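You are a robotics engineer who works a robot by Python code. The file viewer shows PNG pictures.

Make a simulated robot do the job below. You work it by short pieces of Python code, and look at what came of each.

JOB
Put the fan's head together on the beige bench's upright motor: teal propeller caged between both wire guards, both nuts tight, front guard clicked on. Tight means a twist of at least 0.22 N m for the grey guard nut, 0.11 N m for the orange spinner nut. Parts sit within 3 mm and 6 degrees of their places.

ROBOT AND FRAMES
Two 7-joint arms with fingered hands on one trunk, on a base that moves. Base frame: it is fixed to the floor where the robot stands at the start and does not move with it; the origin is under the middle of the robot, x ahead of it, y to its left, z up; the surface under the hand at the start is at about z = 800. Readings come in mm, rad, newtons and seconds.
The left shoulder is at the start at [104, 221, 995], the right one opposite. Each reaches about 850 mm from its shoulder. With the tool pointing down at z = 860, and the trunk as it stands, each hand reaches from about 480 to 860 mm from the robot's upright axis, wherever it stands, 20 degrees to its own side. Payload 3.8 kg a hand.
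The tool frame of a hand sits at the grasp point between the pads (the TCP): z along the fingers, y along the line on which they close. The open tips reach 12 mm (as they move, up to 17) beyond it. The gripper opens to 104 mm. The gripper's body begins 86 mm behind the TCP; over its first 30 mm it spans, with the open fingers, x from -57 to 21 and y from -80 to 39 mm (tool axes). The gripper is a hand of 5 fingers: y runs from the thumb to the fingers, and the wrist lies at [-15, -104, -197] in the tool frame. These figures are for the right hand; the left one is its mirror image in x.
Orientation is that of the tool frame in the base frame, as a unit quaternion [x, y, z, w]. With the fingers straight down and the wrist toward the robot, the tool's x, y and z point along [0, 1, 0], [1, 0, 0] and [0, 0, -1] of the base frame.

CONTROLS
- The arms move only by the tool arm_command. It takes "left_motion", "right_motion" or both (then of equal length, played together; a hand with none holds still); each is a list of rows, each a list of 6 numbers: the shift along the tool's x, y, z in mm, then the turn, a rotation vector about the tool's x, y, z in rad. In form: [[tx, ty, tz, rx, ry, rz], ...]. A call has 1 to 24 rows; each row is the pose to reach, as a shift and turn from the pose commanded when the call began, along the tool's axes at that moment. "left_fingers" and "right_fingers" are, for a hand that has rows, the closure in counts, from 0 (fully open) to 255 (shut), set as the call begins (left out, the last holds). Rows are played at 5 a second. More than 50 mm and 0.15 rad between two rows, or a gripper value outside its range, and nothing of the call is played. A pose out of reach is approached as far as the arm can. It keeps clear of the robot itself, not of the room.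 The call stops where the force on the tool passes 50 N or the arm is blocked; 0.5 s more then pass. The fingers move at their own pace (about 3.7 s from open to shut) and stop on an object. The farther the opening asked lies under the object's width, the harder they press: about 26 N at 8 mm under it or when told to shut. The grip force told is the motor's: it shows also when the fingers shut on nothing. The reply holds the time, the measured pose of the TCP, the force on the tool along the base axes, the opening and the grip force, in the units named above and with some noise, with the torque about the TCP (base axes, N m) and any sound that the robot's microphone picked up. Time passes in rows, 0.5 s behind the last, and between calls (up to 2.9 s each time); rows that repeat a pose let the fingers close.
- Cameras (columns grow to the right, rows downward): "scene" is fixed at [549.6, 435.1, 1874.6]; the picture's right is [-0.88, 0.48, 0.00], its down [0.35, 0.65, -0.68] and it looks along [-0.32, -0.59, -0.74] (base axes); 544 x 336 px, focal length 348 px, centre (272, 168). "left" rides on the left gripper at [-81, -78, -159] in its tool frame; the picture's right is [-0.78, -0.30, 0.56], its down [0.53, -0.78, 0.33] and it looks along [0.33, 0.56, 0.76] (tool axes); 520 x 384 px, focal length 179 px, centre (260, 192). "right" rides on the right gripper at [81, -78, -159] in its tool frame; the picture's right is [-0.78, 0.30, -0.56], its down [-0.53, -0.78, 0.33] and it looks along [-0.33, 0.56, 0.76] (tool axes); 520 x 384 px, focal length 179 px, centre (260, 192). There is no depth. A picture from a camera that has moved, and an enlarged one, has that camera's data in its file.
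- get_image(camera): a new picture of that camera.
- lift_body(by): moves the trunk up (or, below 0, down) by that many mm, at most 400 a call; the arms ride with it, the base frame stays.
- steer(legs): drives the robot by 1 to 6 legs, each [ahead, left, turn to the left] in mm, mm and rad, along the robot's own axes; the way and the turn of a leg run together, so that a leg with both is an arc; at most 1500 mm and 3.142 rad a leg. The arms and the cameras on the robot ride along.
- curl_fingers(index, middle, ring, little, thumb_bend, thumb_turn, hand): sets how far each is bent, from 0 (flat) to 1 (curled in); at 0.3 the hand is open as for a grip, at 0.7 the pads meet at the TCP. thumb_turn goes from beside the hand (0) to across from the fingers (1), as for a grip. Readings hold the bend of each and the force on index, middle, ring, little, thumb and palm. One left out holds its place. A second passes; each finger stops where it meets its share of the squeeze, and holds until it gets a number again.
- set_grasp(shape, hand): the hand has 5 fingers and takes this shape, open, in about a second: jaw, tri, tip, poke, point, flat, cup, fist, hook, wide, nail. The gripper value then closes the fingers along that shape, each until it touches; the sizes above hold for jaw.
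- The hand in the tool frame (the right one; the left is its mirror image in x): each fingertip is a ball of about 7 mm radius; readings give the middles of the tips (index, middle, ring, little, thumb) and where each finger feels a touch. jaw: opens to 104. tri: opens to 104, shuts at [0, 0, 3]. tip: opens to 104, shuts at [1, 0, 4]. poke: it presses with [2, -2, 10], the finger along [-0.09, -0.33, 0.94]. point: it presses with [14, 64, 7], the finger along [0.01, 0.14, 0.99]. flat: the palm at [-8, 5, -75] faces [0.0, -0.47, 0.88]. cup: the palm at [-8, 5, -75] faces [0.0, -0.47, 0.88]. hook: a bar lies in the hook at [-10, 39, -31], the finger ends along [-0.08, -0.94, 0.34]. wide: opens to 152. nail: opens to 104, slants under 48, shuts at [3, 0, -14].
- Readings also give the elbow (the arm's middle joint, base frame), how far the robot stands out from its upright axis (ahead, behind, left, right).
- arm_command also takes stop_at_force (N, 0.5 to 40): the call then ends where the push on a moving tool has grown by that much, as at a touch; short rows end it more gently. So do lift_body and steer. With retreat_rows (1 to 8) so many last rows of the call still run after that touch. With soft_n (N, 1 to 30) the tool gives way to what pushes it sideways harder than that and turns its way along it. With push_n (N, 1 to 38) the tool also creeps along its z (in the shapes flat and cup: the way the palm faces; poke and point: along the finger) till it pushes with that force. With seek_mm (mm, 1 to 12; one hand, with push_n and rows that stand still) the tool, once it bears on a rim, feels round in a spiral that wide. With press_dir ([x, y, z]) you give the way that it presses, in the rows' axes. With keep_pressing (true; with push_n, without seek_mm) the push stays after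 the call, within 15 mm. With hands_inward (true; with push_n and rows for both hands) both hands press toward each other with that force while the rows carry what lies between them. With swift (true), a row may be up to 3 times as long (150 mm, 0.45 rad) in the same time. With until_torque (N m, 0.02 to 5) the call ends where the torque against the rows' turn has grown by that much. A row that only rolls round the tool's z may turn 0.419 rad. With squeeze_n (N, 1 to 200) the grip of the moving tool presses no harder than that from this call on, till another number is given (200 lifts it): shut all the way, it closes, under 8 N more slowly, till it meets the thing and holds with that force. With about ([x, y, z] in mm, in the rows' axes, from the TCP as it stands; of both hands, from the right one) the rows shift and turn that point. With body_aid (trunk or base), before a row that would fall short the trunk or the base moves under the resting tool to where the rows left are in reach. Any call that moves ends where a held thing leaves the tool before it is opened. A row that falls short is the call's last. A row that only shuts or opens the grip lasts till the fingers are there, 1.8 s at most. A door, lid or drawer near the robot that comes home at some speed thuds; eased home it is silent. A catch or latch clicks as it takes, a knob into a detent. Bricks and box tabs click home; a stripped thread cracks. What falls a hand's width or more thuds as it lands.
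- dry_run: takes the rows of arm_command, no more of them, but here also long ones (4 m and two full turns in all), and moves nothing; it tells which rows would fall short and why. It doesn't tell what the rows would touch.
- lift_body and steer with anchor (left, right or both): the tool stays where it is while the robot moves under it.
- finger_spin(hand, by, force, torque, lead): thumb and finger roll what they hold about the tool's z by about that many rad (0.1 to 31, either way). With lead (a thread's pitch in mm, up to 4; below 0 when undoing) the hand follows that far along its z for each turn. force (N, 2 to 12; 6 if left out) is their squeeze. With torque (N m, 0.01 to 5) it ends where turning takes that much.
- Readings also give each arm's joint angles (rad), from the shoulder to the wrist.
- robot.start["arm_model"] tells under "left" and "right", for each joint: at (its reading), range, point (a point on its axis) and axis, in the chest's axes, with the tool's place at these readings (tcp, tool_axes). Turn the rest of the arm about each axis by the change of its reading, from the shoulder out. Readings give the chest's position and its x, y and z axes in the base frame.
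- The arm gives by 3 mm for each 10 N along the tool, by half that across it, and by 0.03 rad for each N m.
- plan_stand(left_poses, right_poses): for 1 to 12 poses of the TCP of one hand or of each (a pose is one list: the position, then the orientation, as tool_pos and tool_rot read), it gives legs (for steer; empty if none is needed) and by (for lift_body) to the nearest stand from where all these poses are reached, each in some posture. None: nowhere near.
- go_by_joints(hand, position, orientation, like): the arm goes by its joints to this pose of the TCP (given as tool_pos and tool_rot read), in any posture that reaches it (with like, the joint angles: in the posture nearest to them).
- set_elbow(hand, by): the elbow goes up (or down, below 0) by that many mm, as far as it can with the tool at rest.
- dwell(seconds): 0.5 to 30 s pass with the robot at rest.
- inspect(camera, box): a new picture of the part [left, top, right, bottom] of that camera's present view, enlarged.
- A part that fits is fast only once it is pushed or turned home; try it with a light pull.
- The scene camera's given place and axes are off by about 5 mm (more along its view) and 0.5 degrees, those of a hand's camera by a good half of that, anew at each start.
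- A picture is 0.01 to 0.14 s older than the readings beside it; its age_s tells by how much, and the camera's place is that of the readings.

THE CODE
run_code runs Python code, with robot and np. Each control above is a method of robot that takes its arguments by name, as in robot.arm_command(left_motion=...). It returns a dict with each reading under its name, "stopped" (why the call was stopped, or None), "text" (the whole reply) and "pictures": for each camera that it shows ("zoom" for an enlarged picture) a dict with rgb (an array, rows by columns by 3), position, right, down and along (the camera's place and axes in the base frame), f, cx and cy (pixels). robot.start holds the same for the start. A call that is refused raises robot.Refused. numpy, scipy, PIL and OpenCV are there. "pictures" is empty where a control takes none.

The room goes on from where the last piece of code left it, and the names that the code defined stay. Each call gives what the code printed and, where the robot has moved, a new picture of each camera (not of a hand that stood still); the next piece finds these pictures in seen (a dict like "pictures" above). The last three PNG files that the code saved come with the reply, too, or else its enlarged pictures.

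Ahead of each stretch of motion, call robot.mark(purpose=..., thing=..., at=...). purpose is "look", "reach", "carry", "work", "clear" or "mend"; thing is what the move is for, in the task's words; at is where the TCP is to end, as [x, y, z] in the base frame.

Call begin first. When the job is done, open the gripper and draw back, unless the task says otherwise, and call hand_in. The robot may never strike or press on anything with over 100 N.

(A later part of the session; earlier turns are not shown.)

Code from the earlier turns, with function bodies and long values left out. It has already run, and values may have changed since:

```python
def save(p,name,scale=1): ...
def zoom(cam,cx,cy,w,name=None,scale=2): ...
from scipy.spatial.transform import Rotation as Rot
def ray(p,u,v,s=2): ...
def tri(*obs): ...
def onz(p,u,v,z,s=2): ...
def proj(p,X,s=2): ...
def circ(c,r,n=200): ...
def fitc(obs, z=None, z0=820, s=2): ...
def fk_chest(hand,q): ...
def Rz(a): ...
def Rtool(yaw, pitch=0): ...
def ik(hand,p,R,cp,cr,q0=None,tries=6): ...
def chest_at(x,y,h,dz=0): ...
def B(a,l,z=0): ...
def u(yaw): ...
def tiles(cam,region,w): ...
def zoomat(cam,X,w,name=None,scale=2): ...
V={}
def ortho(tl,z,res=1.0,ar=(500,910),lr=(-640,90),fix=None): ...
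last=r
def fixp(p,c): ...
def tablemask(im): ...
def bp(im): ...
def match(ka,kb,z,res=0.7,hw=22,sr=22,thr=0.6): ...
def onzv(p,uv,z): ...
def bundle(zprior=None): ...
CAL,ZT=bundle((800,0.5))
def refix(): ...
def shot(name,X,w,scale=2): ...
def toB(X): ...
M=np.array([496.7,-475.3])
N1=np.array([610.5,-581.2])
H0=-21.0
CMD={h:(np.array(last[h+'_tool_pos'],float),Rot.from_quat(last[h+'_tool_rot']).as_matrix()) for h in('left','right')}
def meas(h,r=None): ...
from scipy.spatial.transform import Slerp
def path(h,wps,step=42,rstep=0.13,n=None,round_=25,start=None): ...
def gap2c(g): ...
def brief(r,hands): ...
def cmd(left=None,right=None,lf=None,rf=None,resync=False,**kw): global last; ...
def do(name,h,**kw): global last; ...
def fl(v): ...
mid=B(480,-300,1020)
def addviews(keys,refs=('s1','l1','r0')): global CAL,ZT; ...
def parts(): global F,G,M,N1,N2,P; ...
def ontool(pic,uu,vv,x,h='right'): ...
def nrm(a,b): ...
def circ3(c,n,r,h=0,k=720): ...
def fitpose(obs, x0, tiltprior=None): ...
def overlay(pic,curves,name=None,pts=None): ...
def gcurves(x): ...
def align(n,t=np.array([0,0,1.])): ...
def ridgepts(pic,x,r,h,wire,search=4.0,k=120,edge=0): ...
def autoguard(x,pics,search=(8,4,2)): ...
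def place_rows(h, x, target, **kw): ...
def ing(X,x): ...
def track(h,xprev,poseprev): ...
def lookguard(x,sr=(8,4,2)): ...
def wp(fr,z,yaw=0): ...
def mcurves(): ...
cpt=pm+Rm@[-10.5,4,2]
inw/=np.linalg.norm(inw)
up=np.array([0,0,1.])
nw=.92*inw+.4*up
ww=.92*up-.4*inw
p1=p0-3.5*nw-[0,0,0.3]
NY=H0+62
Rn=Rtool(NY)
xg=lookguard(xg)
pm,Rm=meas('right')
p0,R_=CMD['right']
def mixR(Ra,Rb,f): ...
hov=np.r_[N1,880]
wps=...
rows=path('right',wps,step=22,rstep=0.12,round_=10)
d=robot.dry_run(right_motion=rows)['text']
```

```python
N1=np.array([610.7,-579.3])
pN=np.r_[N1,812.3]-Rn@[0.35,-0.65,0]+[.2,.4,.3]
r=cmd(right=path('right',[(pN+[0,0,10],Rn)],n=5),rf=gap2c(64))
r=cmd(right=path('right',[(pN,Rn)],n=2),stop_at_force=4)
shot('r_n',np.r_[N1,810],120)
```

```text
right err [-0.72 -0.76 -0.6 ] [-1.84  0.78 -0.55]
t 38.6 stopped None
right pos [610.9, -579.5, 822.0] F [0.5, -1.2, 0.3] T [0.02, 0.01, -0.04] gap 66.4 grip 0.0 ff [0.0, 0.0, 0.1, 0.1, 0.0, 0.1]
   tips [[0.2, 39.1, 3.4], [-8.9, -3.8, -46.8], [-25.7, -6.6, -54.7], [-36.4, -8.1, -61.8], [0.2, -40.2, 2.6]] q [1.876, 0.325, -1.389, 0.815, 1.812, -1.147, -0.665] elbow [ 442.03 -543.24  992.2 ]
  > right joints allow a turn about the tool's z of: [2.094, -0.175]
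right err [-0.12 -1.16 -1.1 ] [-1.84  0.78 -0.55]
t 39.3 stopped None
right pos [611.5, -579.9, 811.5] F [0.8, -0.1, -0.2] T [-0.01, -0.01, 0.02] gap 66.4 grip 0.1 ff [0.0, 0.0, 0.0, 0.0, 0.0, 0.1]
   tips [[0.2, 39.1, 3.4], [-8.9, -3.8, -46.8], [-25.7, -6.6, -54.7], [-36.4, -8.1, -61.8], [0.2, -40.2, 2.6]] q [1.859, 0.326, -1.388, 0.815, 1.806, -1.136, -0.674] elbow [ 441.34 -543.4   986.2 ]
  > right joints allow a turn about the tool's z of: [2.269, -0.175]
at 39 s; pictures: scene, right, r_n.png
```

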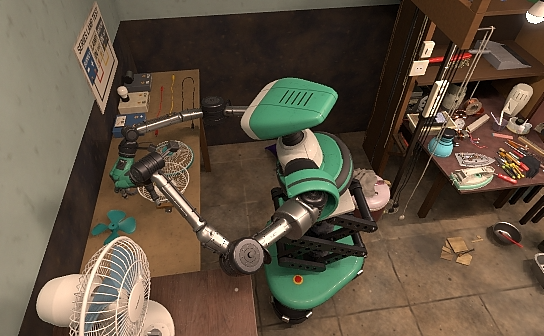

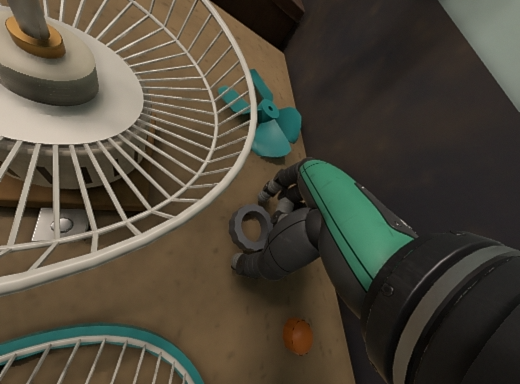

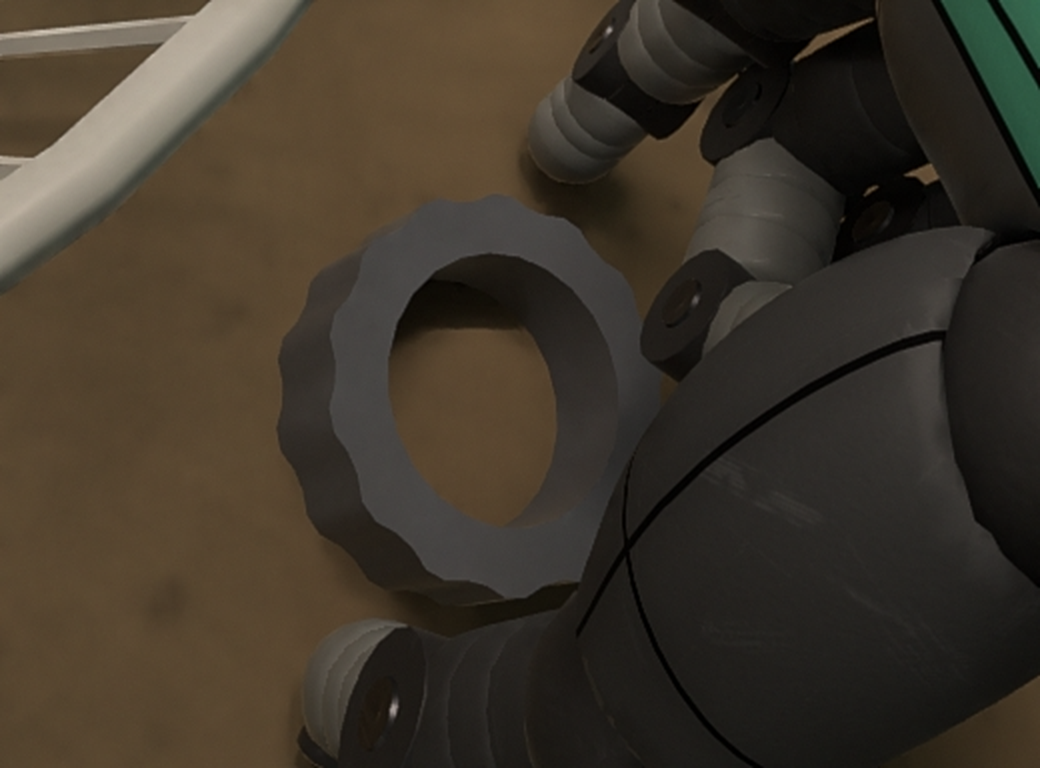

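```python
for nm,uu,vv,x in[('mid DIP',683,303,-2),('mid PIP',743,103,-1),('index DIP',603,38,7),('index tip',572,143,0.2)]:
    print(nm,ontool('r_n',uu,vv,x))
c=fitc([('r_n',[(388,380),(497,254),(619,400),(505,527),(430,280),(580,492),(420,475),(580,298)])],z=813.3)[0];pm,Rm=meas('right');print(c,Rm.T@(np.r_[c[:2],813.3]-pm))
shot('r_n2',pm+Rm@[0,0,-30],90)
ax=[np.array([pm+Rm@[4*np.cos(t),4*np.sin(t),z] for t in np.linspace(0,6.28,30)]) for z in(-26,-33,-40)]
tips=[np.array([pm+Rm@(np.array(tp)+[0,7*np.cos(t),7*np.sin(t)]) for t in np.linspace(0,6.28,30)]) for tp in last['right_fingertips'][:2]]
overlay('r_n2',ax+tips,'r_n2')
shot('l_n2',pm+Rm@[0,0,-30],70)
```

```text
mid DIP [ -2.     5.03 -28.02]
mid PIP [ -1.    32.28 -29.71]
index DIP [ 7.   49.3  -3.21]
index tip [ 0.2  40.21  8.73]
[ 608.66 -579.76   16.36] [ 1.97 -2.06 -1.8 ]
at 39 s; pictures: r_n2.png, l_n2.png
```

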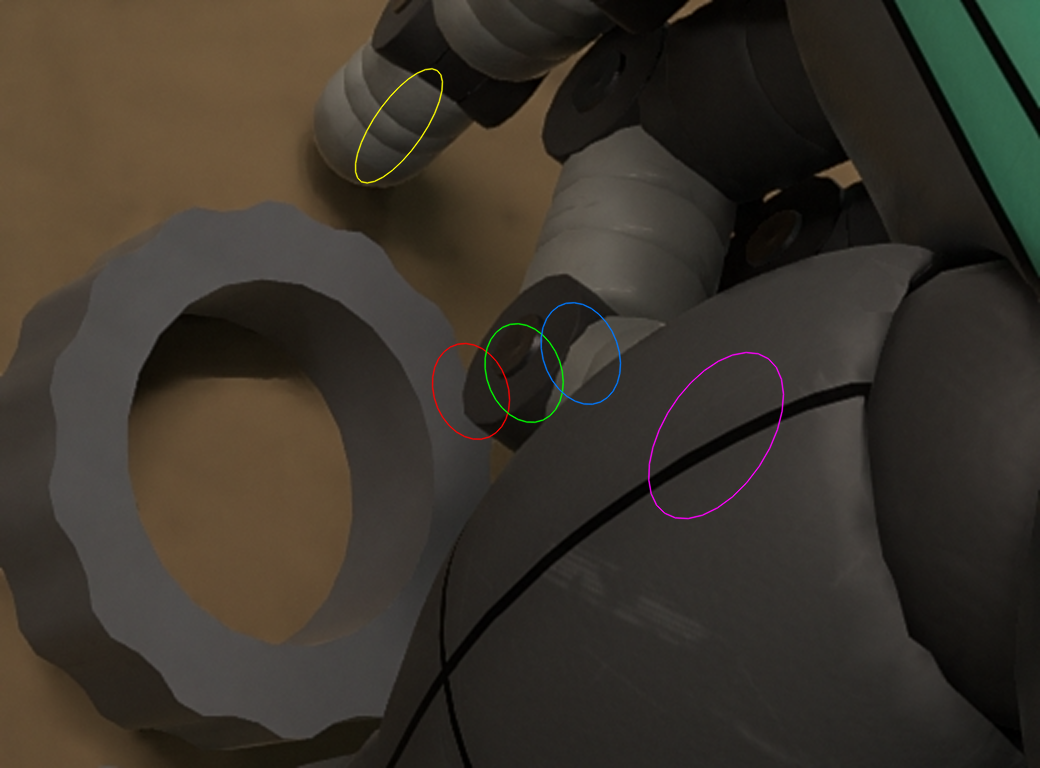

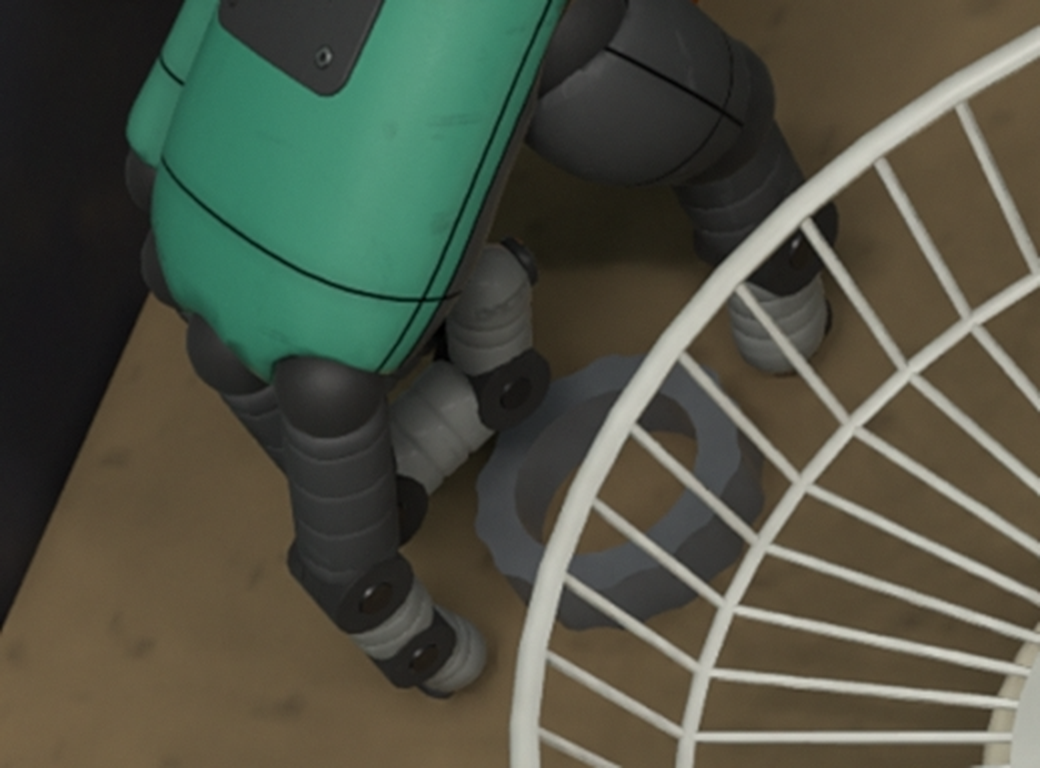

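```python
pN=np.r_[N1,812.6]-Rn@[0,0.1,0]+[.2,.8,.8]
robot.mark(purpose='mend',thing='grey guard nut',at=fl(pN+[0,0,20]))
r=cmd(right=path('right',[(pN+[0,0,20],Rn)],n=2))
do('set_grasp','right',shape='tri',hand='right')
robot.mark(purpose='reach',thing='grey guard nut',at=fl(pN))
r=cmd(right=path('right',[(pN,Rn)],n=5),rf=gap2c(60),stop_at_force=4)
if not r['stopped']:
    r=cmd(right=[[0]*6],rf=255,squeeze_n=12)
shot('r_n',np.r_[N1,810],120)
```

```text
right err [-0.92 -1.13  0.2 ] [ 0.81  1.77 -0.55]
t 40.1 stopped None
right pos [609.9, -579.7, 833.6] F [-0.1, -0.3, 0.5] T [-0.01, 0.0, 0.01] gap 66.4 grip 0.1 ff [0.1, 0.0, 0.1, 0.0, 0.0, 0.0]
   tips [[0.2, 39.1, 3.4], [-8.9, -3.8, -46.8], [-25.7, -6.6, -54.7], [-36.4, -8.1, -61.8], [0.2, -40.2, 2.6]] q [1.911, 0.333, -1.424, 0.824, 1.848, -1.15, -0.656] elbow [ 440.24 -543.62  998.  ]
  > right joints allow a turn about the tool's z of: [2.094, -0.175]
t 41.0 stopped None
right pos [611.0, -579.0, 834.0] F [-0.1, -0.1, -0.2] T [-0.01, 0.03, 0.03] gap 94.2 grip 0.0 ff [0.1, 0.0, 0.1, 0.1, 0.0, 0.0]
   tips [[8.8, 57.7, 2.9], [-9.4, 53.6, 3.6], [-25.7, -6.6, -54.7], [-36.4, -8.1, -61.8], [0.5, -59.3, 2.2]] q [1.913, 0.33, -1.422, 0.819, 1.848, -1.152, -0.66] elbow [ 440.24 -543.62  998.  ]
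right err [0.28 1.47 1.8 ] [-1.84  0.78 -0.55]
t 42.5 stopped None
right pos [611.1, -577.1, 815.2] F [0.4, 0.0, 0.7] T [0.02, 0.02, 0.03] gap 58.7 grip 0.0 ff [0.0, 0.0, 0.0, 0.0, 0.1, 0.0]
   tips [[9.2, 36.2, 3.6], [-9.1, 37.5, 4.4], [-25.7, -6.6, -54.7], [-36.9, -8.0, -60.2], [0.4, -37.9, 3.3]] q [1.878, 0.337, -1.421, 0.833, 1.834, -1.124, -0.663] elbow [ 439.59 -546.34  992.3 ]
  > right joints allow a turn about the tool's z of: [2.094, -0.175]
right err [0.28 1.47 2.1 ] [-1.84  0.78 -0.55]
t 44.3 stopped None
right pos [611.1, -577.1, 815.5] F [-0.2, -0.5, -0.4] T [0.03, -0.02, 0.01] gap 40.3 grip 12.0 ff [4.8, 6.0, 0.1, 0.1, 11.2, 0.1]
   tips [[9.2, 25.4, 4.3], [-9.6, 27.7, 4.3], [-25.7, -6.9, -61.5], [-36.3, -8.7, -67.5], [1.4, -29.1, 2.8]] q [1.878, 0.337, -1.421, 0.833, 1.834, -1.124, -0.663] elbow [ 439.59 -546.34  992.3 ]
  > left_mean force: [0.1, -0.17, 0.03]
  > right_mean force: [-0.01, -0.1, 0.04]
  > right_touch: [[6.2, 20.7, 3.7], [-8.8, 22.4, 3.8], -, -, [1.3, -23.9, 3.1]]
  > right joints allow a turn about the tool's z of: [2.094, -0.175]
at 44 s; pictures: scene, right, r_n.png
```

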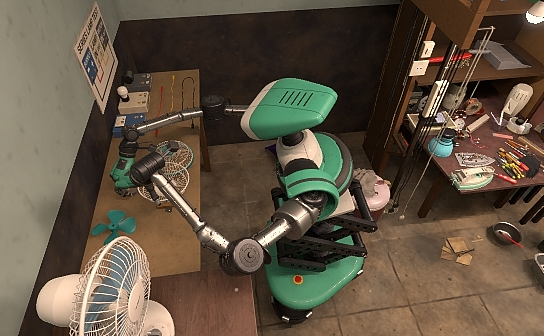

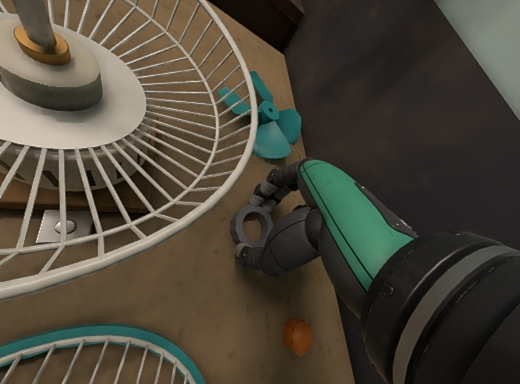

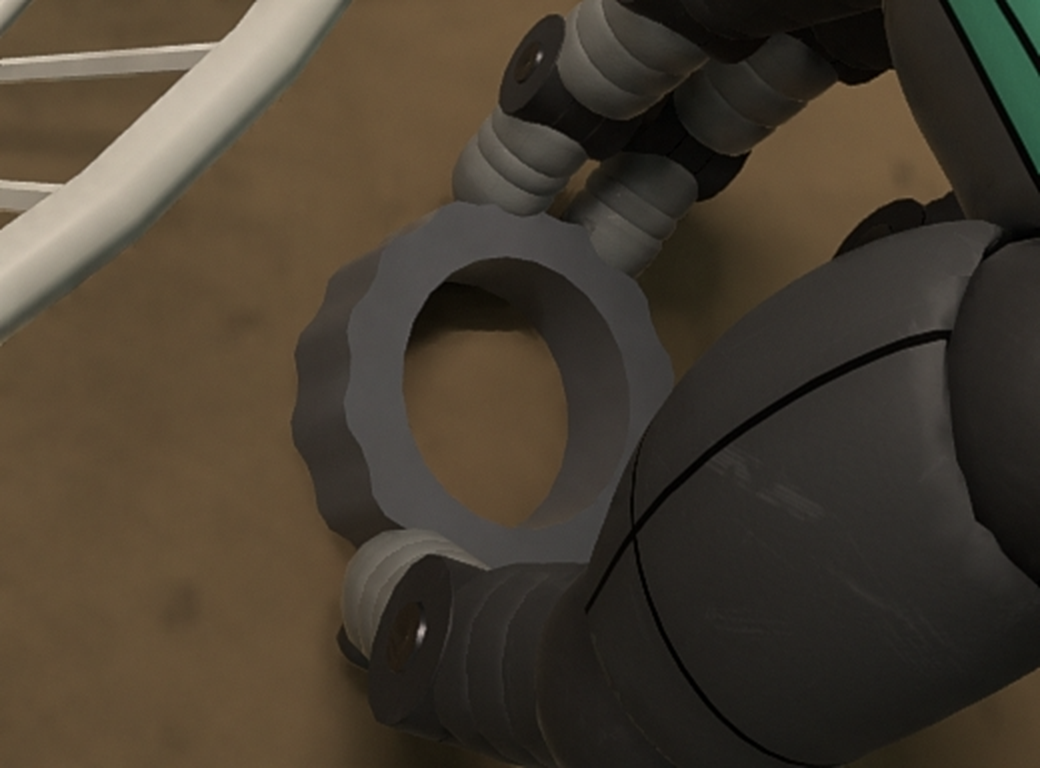

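```python
p0,R_=CMD['right']
Ra=Rtool(H0+90)
robot.mark(purpose='carry',thing='grey guard nut',at=fl(np.r_[M,902]))
print(robot.dry_run(right_motion=path('right',[(p0+[0,0,140],R_),(np.r_[M,955],Ra),(np.r_[M,890],Ra),(np.r_[M,890],Rtool(H0+30)),(np.r_[M,890],Rtool(H0-20))],step=48,rstep=.2))['text'])
r=cmd(right=path('right',[(p0+[0,0,25],R_)],n=2))
ff=r['right_finger forces']
if not r['stopped'] and min(ff[0],ff[1])>2 and r['right_finger_gap']>38:
    rows=path('right',[(np.r_[p0[:2],957],R_),(np.r_[M,955],Ra)],step=30,rstep=.12,round_=22)
    r=cmd(right=rows)
pm,Rm=meas('right')
shot('r_n',pm-[0,0,12],120);shot('l_n',pm-[0,0,12],90)
```

```text
every row is in reach
right fingertips at the last pose, as now bent (base frame): [[522.0, -484.0, 886.0], [511.0, -498.0, 886.0], [475.0, -488.0, 951.0], [467.0, -496.0, 957.0], [476.0, -454.0, 887.0]]
right err [-0.92 -1.73  1.7 ] [-1.84  0.78 -0.55]
t 45.2 stopped None
right pos [609.9, -580.3, 840.1] F [0.1, 0.6, -0.6] T [0.05, 0.0, 0.02] gap 40.0 grip 11.8 ff [4.8, 6.0, 0.0, 0.0, 11.2, 0.0]
   tips [[9.2, 25.4, 4.3], [-9.6, 27.7, 4.3], [-24.4, -6.0, -65.0], [-36.6, -5.9, -70.4], [1.4, -29.1, 2.8]] q [1.915, 0.325, -1.401, 0.81, 1.833, -1.169, -0.656] elbow [ 442.21 -543.17  999.6 ]
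  > right_touch: [[6.7, 20.3, 4.7], [-8.7, 21.4, 4.2], -, -, [0.9, -23.8, 2.9]]
  > right joints allow a turn about the tool's z of: [2.094, -0.175]
right err [-0.96  0.66 -1.1 ] [-4.32 -1.28  2.31]
t 47.9 stopped None
right pos [496.1, -473.1, 953.9] F [-0.8, 0.0, 0.2] T [0.01, -0.01, 0.0] gap 39.9 grip 12.0 ff [4.7, 6.3, 0.0, 0.0, 11.4, 0.0]
   tips [[9.2, 25.4, 4.3], [-9.6, 27.7, 4.3], [-25.1, -5.0, -66.0], [-36.6, -5.9, -70.4], [-0.1, -28.6, 3.4]] q [2.039, 0.452, -1.295, 1.288, 2.0, -1.421, -0.674] elbow [ 427.22 -578.21 1037.  ]
  > right_touch: [[5.9, 22.0, 3.6], [-9.0, 22.2, 3.8], -, -, [0.1, -23.8, 2.6]]
  > right joints allow a turn about the tool's z of: [3.316, -0.873]
at 48 s; pictures: scene, right, r_n.png, l_n.png
```

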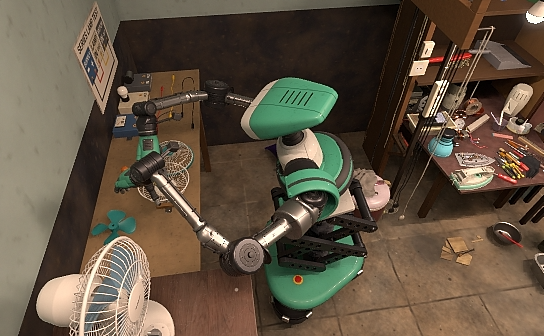

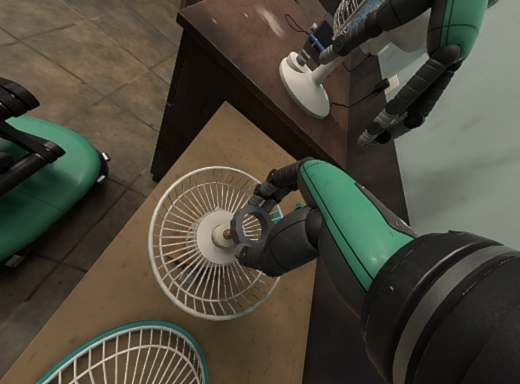

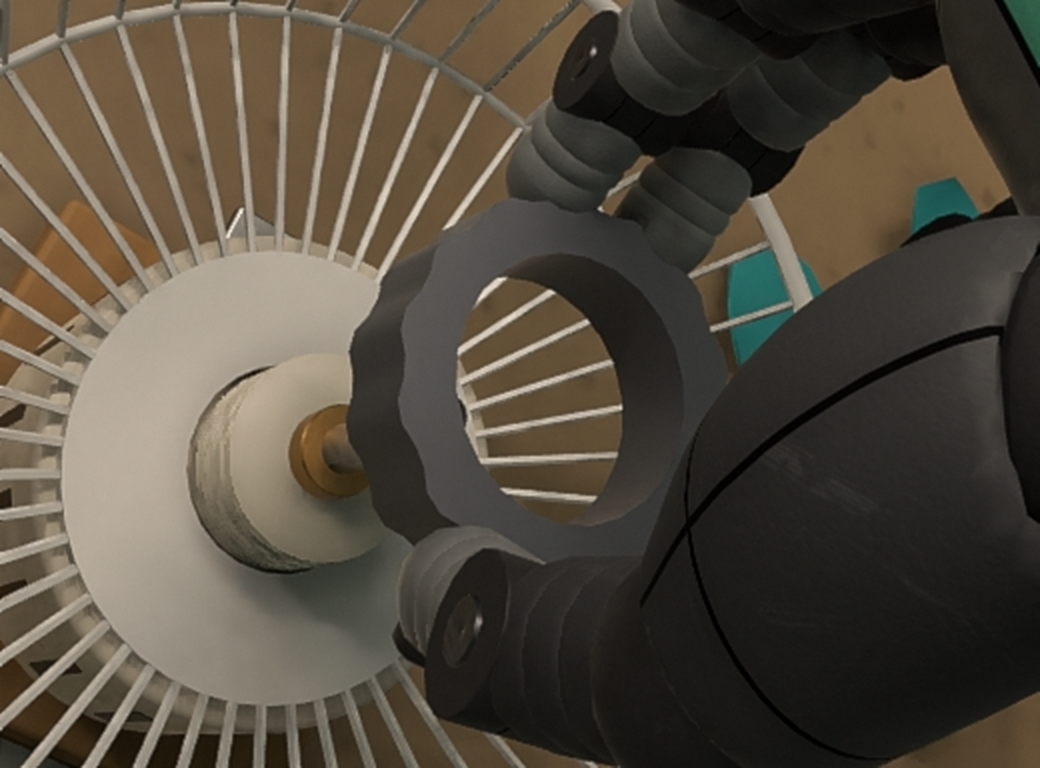

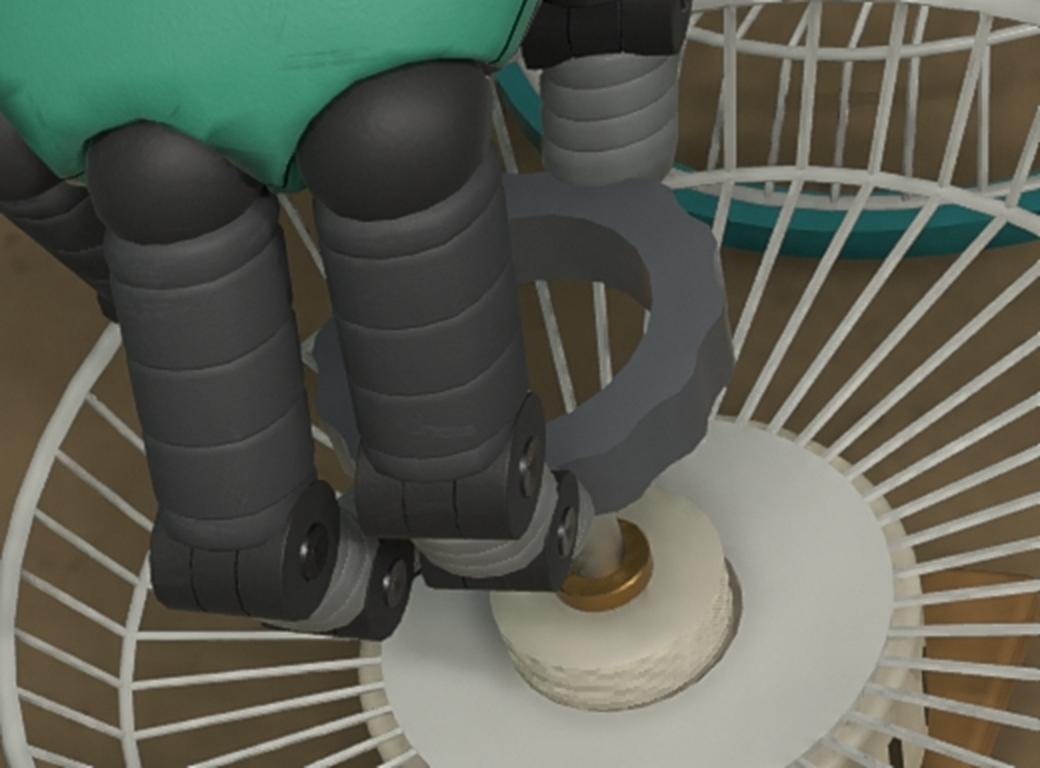

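```python
obs=[('r_n',16.55,0,[(457,385),(560,254),(683,405),(570,524),(495,282),(645,490),(490,478),(645,300)]),
('r_n',16.55,-14,[(520,277),(588,320),(622,420),(600,495)]),
('l_n',16.55,0,[(555,216),(625,240),(651,300),(620,370),(565,414)]),
('l_n',16.55,-14,[(570,279),(625,290)])]
xn,e=fitpose(obs,np.r_[pm[:2],952,0,0]);print(xn,e,Rm.T@(xn[:3]-pm),np.degrees(xn[3:]))
obs=[('r_n',7,5,[(303,445),(345,405),(345,492),(315,415)]),('r_n',7,0,[(290,452),(335,497),(300,480)]),
('l_n',7,0,[(605,610),(653,565),(575,603),(640,592)]),('l_n',16,0,[(722,545),(690,500),(600,671),(491,600)]),('r_n',16,0,[(325,354),(229,455),(325,563)])]
xb,e=fitpose(obs,np.r_[M,887,0,0],tiltprior=1000);print(xb,e)
nut_t=Rm.T@(xn[:3]-pm);pp=meas('right')
tgt=np.r_[xb[:2],xb[2]+14+4]-Ra@nut_t
r=cmd(right=path('right',[(tgt,Ra)],n=4))
pm,Rm=meas('right')
shot('r_n',pm-[0,0,12],100);shot('l_n',pm-[0,0,12],70)
def ncurves(x): return [circ3(x[:3],nrm(*x[3:]),*c) for c in((16.55,0),(16.55,-14),(24.5,-14))]
xn=track('right',xn,pp);print(xn,xn[:2]-xb[:2])
bc=[circ3(xb[:3],np.array([0,0,1.]),*c) for c in((7,5),(3,38))]
overlay('r_n',ncurves(xn)+bc,'r_n');overlay('l_n',ncurves(xn)+bc,'l_n')
```

```text
[ 499.26 -474.65  952.34   -0.06    0.01] 0.5206395263428143 [-3.5  -0.31  1.57] [-3.16  0.4 ]
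[ 497.08 -474.12  885.41    0.      0.  ] 0.6638072055103265
right err [-1.13 -1.93 -0.48] [-3.92  0.78  0.34]
t 49.1 stopped None
right pos [492.8, -474.5, 904.5] F [-0.3, -0.6, -0.6] T [0.03, 0.07, 0.03] gap 39.9 grip 11.4 ff [4.7, 6.3, 0.0, 0.1, 11.3, 0.0]
   tips [[9.2, 25.4, 4.3], [-9.6, 27.7, 4.3], [-25.1, -5.0, -66.0], [-36.6, -5.9, -70.4], [-0.1, -28.6, 3.4]] q [1.944, 0.501, -1.309, 1.384, 1.948, -1.344, -0.675] elbow [ 426.58 -593.38 1012.2 ]
  > right_touch: [[5.7, 21.8, 3.8], [-8.4, 22.2, 4.6], -, -, [0.2, -23.4, 3.3]]
  > right joints allow a turn about the tool's z of: [3.316, -1.047]
[ 495.95 -476.05  902.94   -0.05    0.01] [-1.13 -1.94]
at 49 s; pictures: scene, right, r_n.png, l_n.png
```

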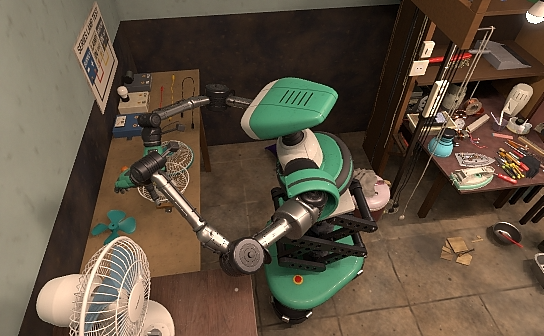

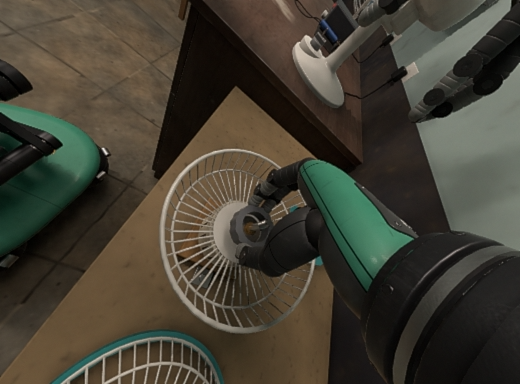

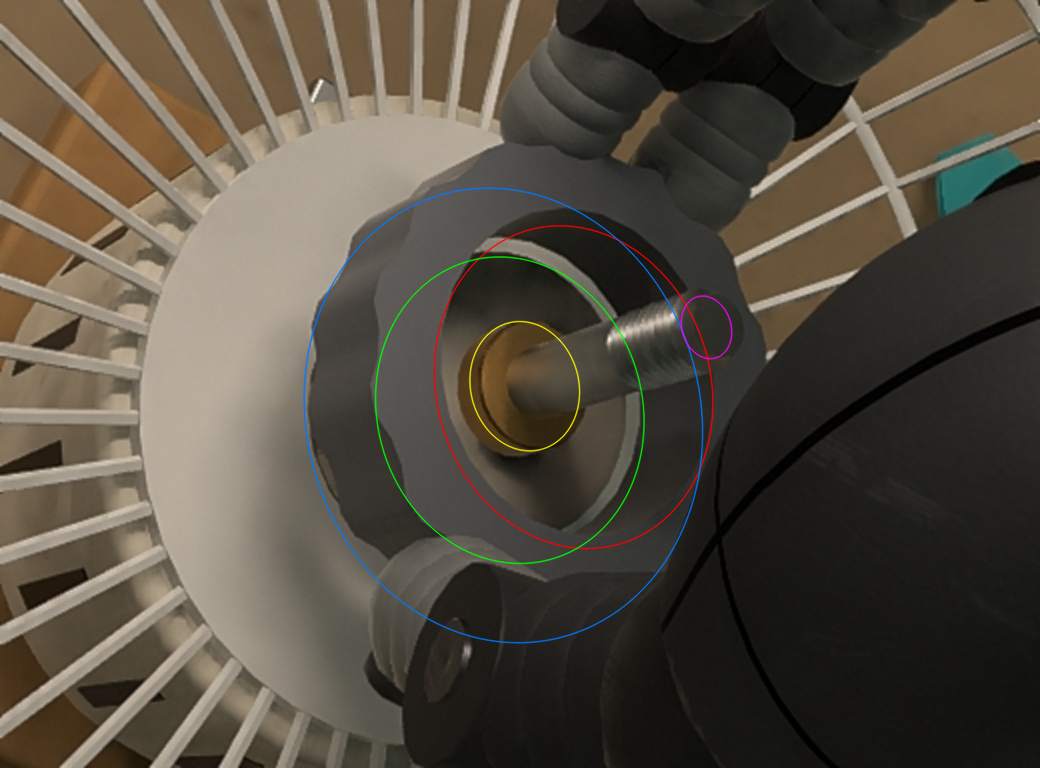

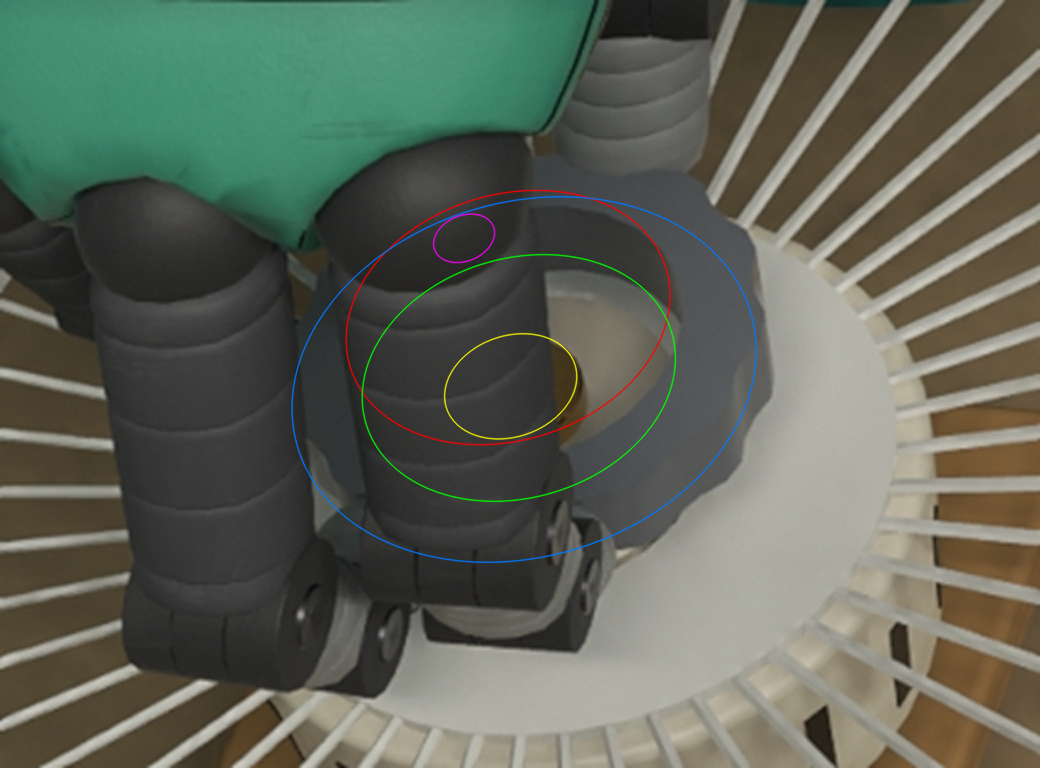

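```python
obsR=[('r_n',16.55,0,[(441,350),(565,209),(713,380),(580,531),(480,248),(660,497),(480,465),(680,272)]),('r_n',16.55,-14,[(500,237),(590,283),(641,405),(610,497)])]
obsL=[('l_n',16.55,0,[(560,207),(645,232),(682,305),(650,385),(570,442)]),('l_n',16.55,-14,[(570,270),(650,295)])]
xn,e=fitpose(obsR+obsL,xn);print(xn,e,np.degrees(xn[3:]))
print('R only',fitpose(obsR,xn))
mR=[('r_n',7,5,[(481,385),(530,321),(540,448)]),('r_n',7,0,[(459,390),(515,457)]),('r_n',3,38,[(692,315),(712,289),(743,325),(722,355)])]
mL=[('l_n',7,0,[(587,405),(570,440)]),('l_n',16,0,[(570,297),(640,320)])]
xb2,e=fitpose(mR+mL,xb,tiltprior=1000);print(xb2,e,xn[:3]-xb2[:3])
print('R only',fitpose(mR,xb,tiltprior=1000))
def camT(p): 
    Rm=np.stack([p['right'],p['down'],p['along']],1);U,_,Vt=np.linalg.svd(Rm);return np.array(p['position']),U@Vt
CT={}
for h in('left','right'):
    c,Rc=camT(robot.start['pictures'][h]);p,R=meas(h,robot.start);CT[h]=(R.T@(c-p),R.T@Rc);print(h,CT[h][0])
def campose(h):
    c,Rc=camT(robot.get_image(camera=h)['pictures'][h]);R=Rc@CT[h][1].T;return c-R@CT[h][0],R
for h in('left','right'):
    p,R=campose(h);print(h,p,CMD[h][0],meas(h)[0],Rot.from_matrix(R@CMD[h][1].T).as_rotvec()*1000)
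for k in('r2','r4'):
    c,Rc=camT(V[k][1][0]);R=Rc@CT['right'][1].T;print(k,c-R@CT['right'][0])
print(mid,hov)
```

```text
[ 495.52 -473.92  903.51   -0.03    0.01] 0.44235347480578713 [-1.79  0.61]
R only (array([ 496.54, -474.03,  902.69,   -0.01,   -0.01]), 0.25155827612718945)
[ 497.47 -473.77  886.4     0.     -0.  ] 0.5729615865709641 [-1.95 -0.14 17.11]
R only (array([ 498.02, -473.79,  886.02,   -0.  ,    0.  ]), 0.18975347907414408)
left [ -81.3  -77.6 -160.9]
right [  80.6  -79.4 -158.3]
left [ 569.71 -319.71 1042.59] [ 572.91 -319.97 1045.  ] [ 571.2 -321.9 1045.1] [-0.71 -1.53  1.47]
right [ 494.86 -471.75  906.63] [ 493.93 -472.57  904.98] [ 492.8 -474.5  904.5] [-3.05 -3.46 -0.11]
r2 [ 338.93 -451.85 1020.26]
r4 [ 613.13 -577.36  881.85]
[ 338.24 -453.87 1020.  ] [ 611.51 -578.21  880.  ]
at 49 s; pictures: none, as the robot has not moved
```

```python
p0,R_=CMD['right'];d=np.array([1.6,0.2,0])
rows=[fl(np.r_[R_.T@v,0,0,0]) for v in [d+[0,0,-z] for z in(0.3,1.5,3,4.5,6,7.5,9,10.5,12)]]
cp0=campose('right');nut_c=(cp0[1].T@(np.array([496.54,-474.03,902.69])-cp0[0]))
r=cmd(right=rows,stop_at_force=2.5)
p,R=campose('right');print(p,p-cp0[0],'nut',p+R@nut_c)
shot('r_n',np.r_[M,895],100);shot('l_n',np.r_[M,895],70)
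```

```text
t 51.5 stopped stopped in row 9 (right hand): the force on the tool changed by as much as was asked; the commanded pose now lies on the row's line, as far along as the tool got
right pos [495.4, -473.7, 893.3] F [-2.5, 0.1, -3.5] T [-0.06, 0.04, 0.03] gap 39.5 grip 12.3 ff [4.9, 5.8, 0.0, 0.1, 11.8, 0.0]
   tips [[8.9, 23.9, 4.4], [-9.1, 26.2, 4.2], [-25.1, -5.0, -66.0], [-36.6, -5.9, -70.4], [0.0, -29.7, 2.8]] q [1.946, 0.503, -1.339, 1.386, 1.957, -1.319, -0.688] elbow [ 426.14 -594.73 1012.2 ]
  > right_touch: [[5.6, 19.8, 4.4], [-9.1, 21.6, 4.2], -, -, [0.5, -25.2, 3.0]]
  > right joints allow a turn about the tool's z of: [3.142, -1.047]
  > stopped in row 9 (right hand): the force on the tool changed by as much as was asked; the commanded pose now lies on the row's line, as far along as the tool got
[ 495.6  -470.9   893.37] [  0.74   0.85 -13.26] nut [ 497.28 -473.17  889.43]
at 52 s; pictures: scene, right, r_n.png, l_n.png
```

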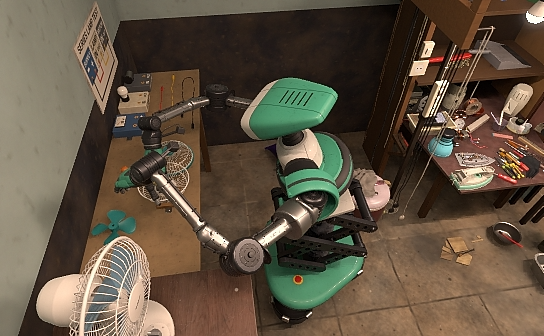

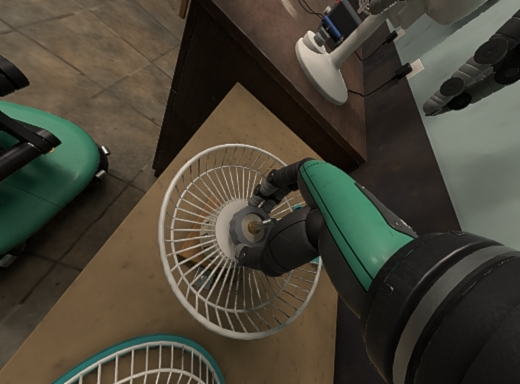

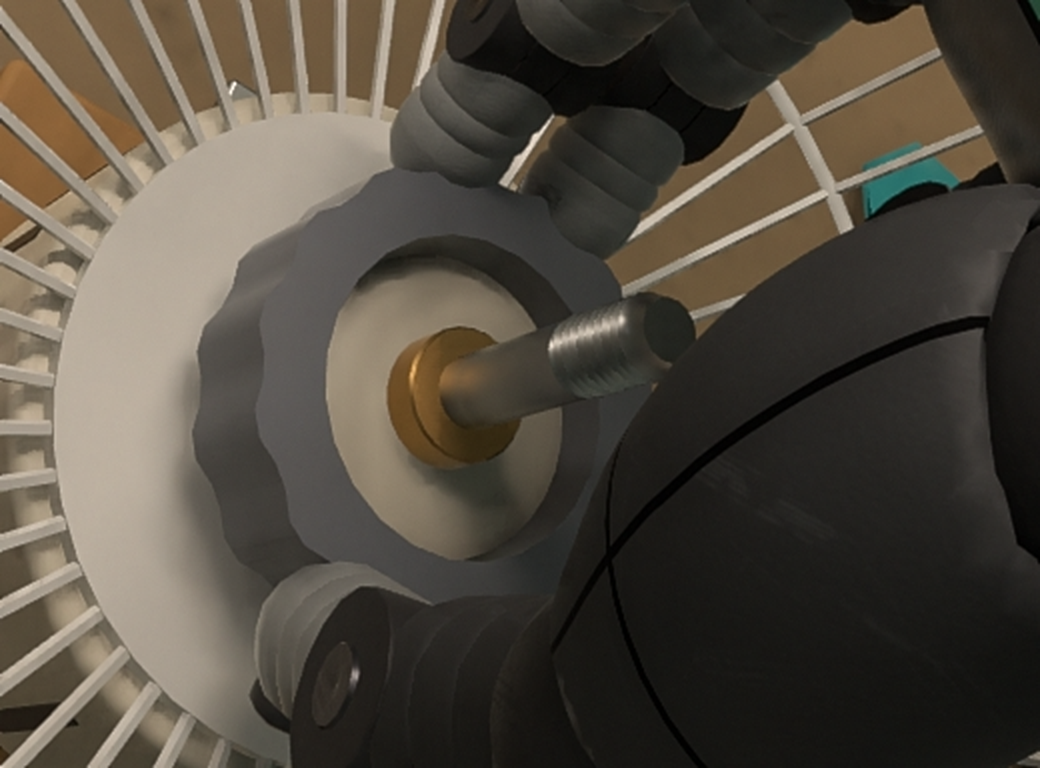

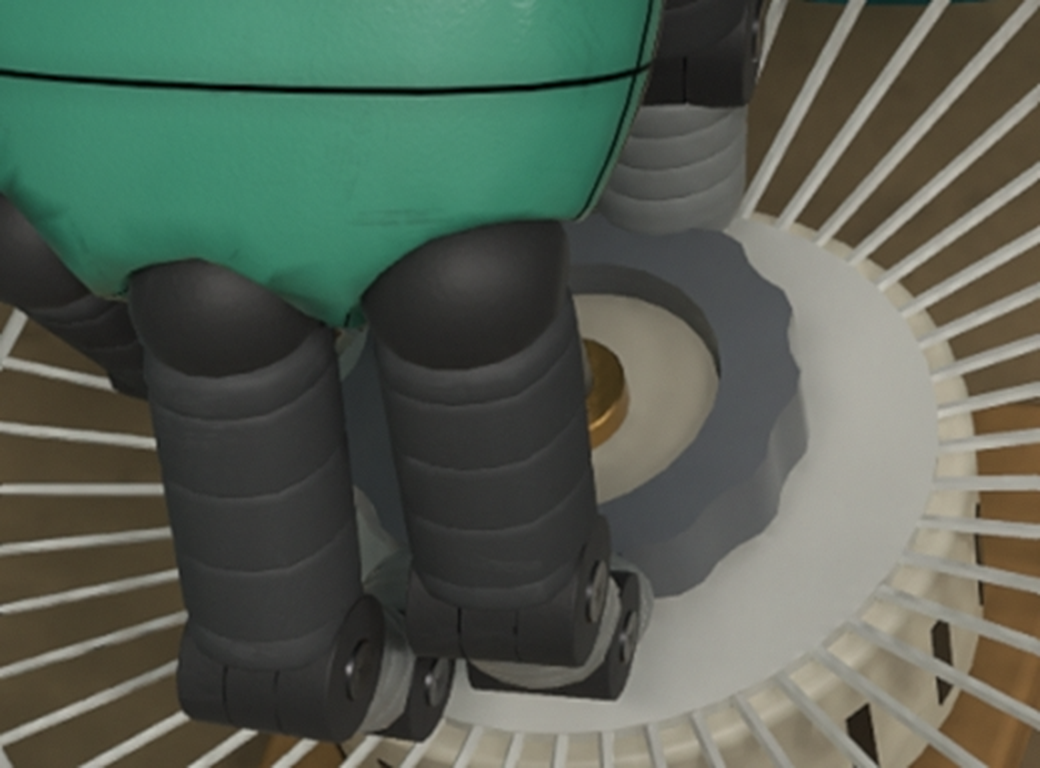

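```python
def turnrows(a,stepmax=0.36,shift=(0,0,0)):
    n=max(2,int(np.ceil(abs(a)/stepmax+0.9)));k=np.arange(n);v=np.minimum(1,np.minimum((k+1)/1.8,(n-k)/1.8));t=np.cumsum(v)/v.sum()
    return [fl(np.r_[np.array(shift)*x,0,0,a*x]) for x in t]
def yawof(h):
    R=meas(h)[1];return np.degrees(np.arctan2(R[1,1],R[0,1]))-H0
robot.mark(purpose='work',thing='grey guard nut',at=fl(np.r_[M,890]))
try:
    r=cmd(right=turnrows(1.72,0.3,(0.4,-0.8,0)),about=[-3.3,-1.6,0],push_n=3,until_torque=0.18)
except robot.Refused as e:
    print('refused',e)
p,R=campose('right');print(p,yawof('right'))
shot('r_n',np.r_[M,895],100);shot('l_n',np.r_[M,895],70)
```

```text
t 53.5 stopped None
right pos [499.7, -473.8, 892.5] F [-2.2, -0.9, 1.8] T [0.03, 0.0, 0.03] gap 39.1 grip 12.0 ff [4.3, 6.0, 0.1, 0.0, 12.5, 0.1]
   tips [[8.9, 23.9, 4.4], [-8.6, 26.8, 3.1], [-25.1, -5.0, -66.0], [-36.6, -5.9, -70.4], [0.0, -29.7, 2.8]] q [2.157, 0.424, -1.573, 1.74, 1.168, -1.553, 1.456] elbow [ 426.17 -572.5  1062.9 ]
  > right_touch: [[7.1, 18.7, 4.0], [-9.3, 22.4, 4.0], -, -, [-0.5, -24.9, 3.5]]
  > right joints allow a turn about the tool's z of: [1.396, -2.793]
[ 501.12 -473.56  893.7 ] -8.231725247334634
at 54 s; pictures: scene, right, r_n.png, l_n.png
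```

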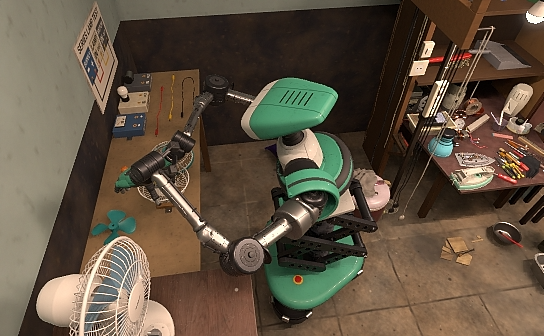

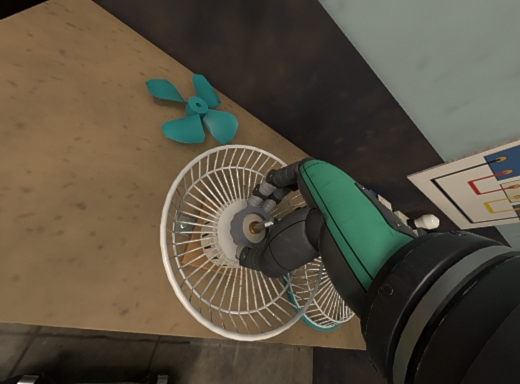

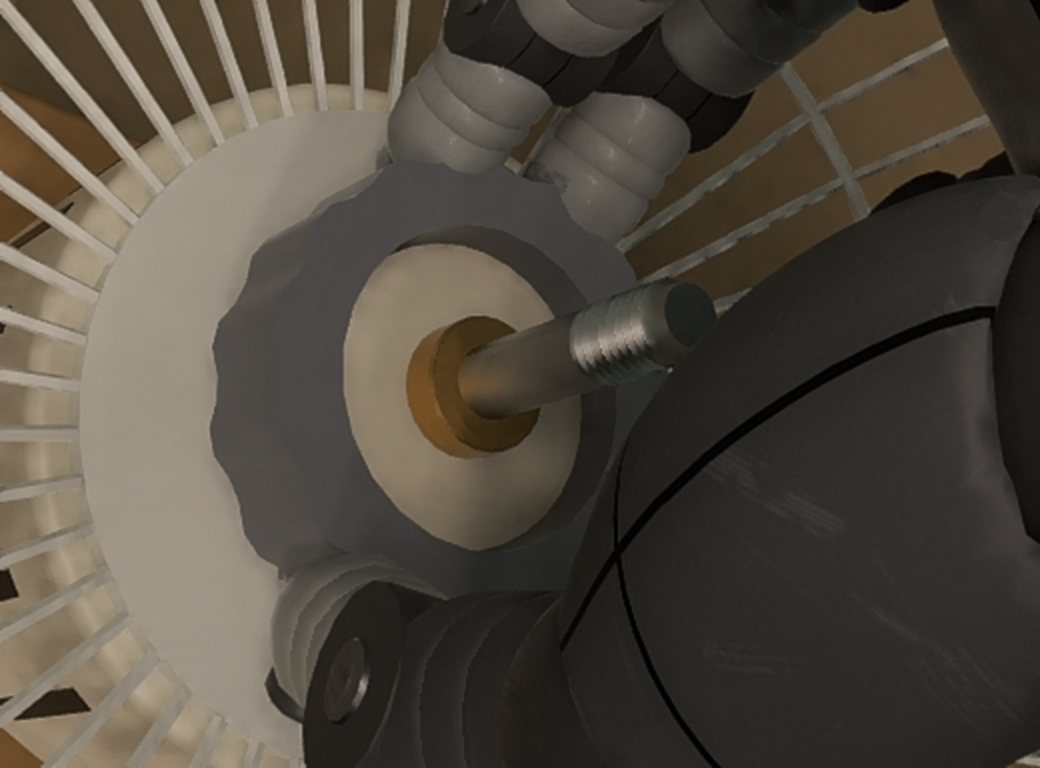

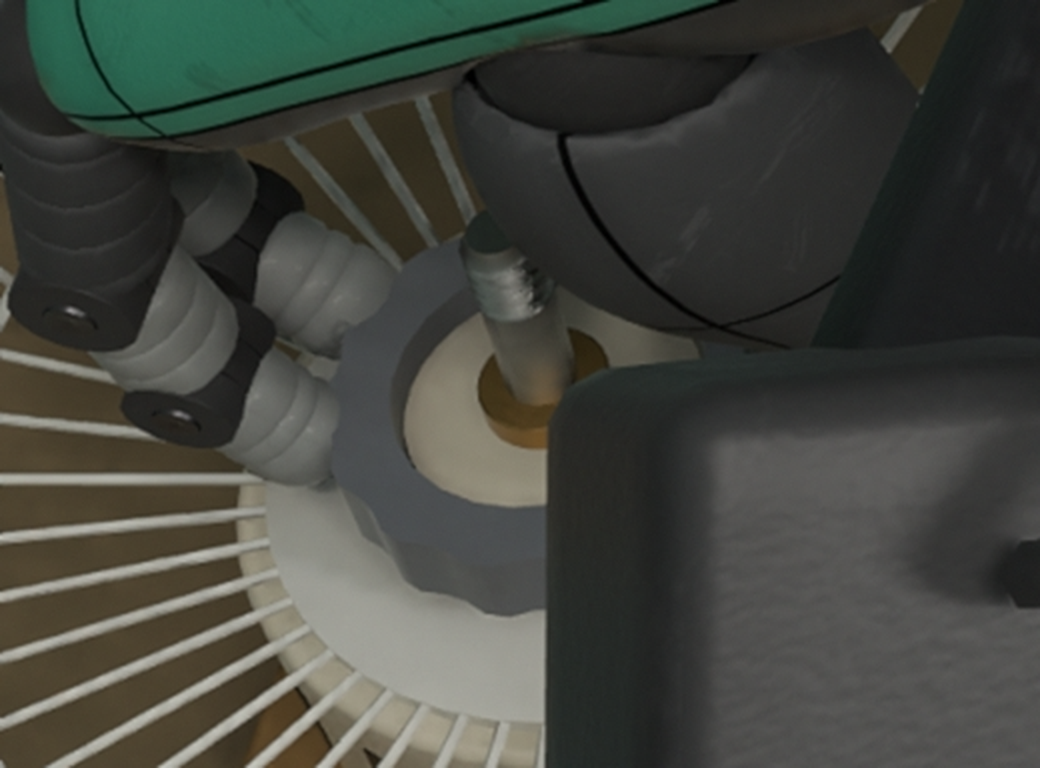

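```python
def tipcentre(h='right'):
    t=np.array(last[h+'_fingertips'])[[0,1,4],:2];A=2*(t[1:]-t[0]);b=(t[1:]**2).sum(1)-(t[0]**2).sum();return np.linalg.solve(A,b)
def stroke(a,opengap,sq,shift=(0,0,0),ut=0.18,step=0.3,push=3):
    cmd(right=[[0]*6,[0]*6]+turnrows(-a,0.38,shift),rf=gap2c(opengap))
    cmd(right=[[0]*6],rf=255,squeeze_n=sq)
    print('centre',tipcentre())
    r=cmd(right=turnrows(a,step),push_n=push,until_torque=ut)
    print('centre',tipcentre(),'cam',campose('right')[0],'yaw',yawof('right'));return r
r=stroke(2.15,56,12,shift=(-4.3,-1.0,2.5))
shot('r_n',np.r_[M,895],100);shot('l_n',np.r_[M,895],70)
```

```text
right err [ 1.06  1.56 -1.48] [ 1.92  5.59 -4.97]
t 56.6 stopped None
right pos [497.8, -475.5, 888.5] F [0.4, 1.0, -0.1] T [0.01, 0.0, -0.03] gap 55.4 grip 0.0 ff [0.0, 0.0, 0.0, 0.0, 0.0, 0.0]
   tips [[9.1, 34.7, 3.7], [-9.0, 35.2, 4.0], [-24.9, -7.4, -56.0], [-35.6, -7.9, -61.6], [-0.2, -36.2, 3.2]] q [1.906, 0.333, -1.262, 1.094, 2.039, -1.606, -1.162] elbow [ 443.59 -546.71 1002.9 ]
  > right joints allow a turn about the tool's z of: [3.665, -0.524]
right err [ 1.36  1.76 -1.48] [ 1.85  7.59 -7.03]
t 58.2 stopped None
right pos [498.1, -475.3, 888.5] F [-1.5, 0.9, -0.4] T [0.04, -0.02, 0.03] gap 39.7 grip 11.8 ff [5.3, 6.2, 0.0, 0.0, 10.3, 0.1]
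   tips [[9.1, 27.4, 3.7], [-9.3, 27.0, 4.1], [-24.3, -7.2, -61.9], [-36.4, -6.6, -66.9], [1.3, -27.7, 3.1]] q [1.906, 0.332, -1.264, 1.094, 2.037, -1.604, -1.159] elbow [ 443.59 -546.71 1002.9 ]
  > left_mean force: [0.05, -0.03, 0.2]
  > right_mean force: [-0.18, 0.54, 0.0]
  > right_touch: [[7.7, 24.2, 4.3], [-6.9, 22.7, 3.7], -, -, [-0.2, -23.5, 3.4]]
  > right joints allow a turn about the tool's z of: [3.665, -0.524]
centre [0.48 0.52]
t 60.4 stopped None
right pos [497.9, -476.4, 887.5] F [-0.6, 0.8, 2.9] T [-0.01, 0.02, 0.02] gap 39.1 grip 12.2 ff [5.1, 6.0, 0.1, 0.1, 12.3, 0.0]
   tips [[9.0, 26.1, 4.5], [-8.4, 27.1, 3.9], [-24.7, -3.7, -65.7], [-37.7, -6.1, -71.1], [-0.6, -29.1, 2.9]] q [2.072, 0.436, -1.492, 1.763, 1.093, -1.611, 1.443] elbow [ 428.42 -574.95 1043.2 ]
  > right_touch: [[7.2, 21.7, 4.5], [-6.9, 21.8, 3.7], -, -, [0.0, -24.1, 3.0]]
  > right joints allow a turn about the tool's z of: [1.571, -2.793]
centre [-1.26 -0.55] cam [ 497.59 -476.36  889.36] yaw -8.743851058001383
at 60 s; pictures: scene, right, r_n.png, l_n.png
```

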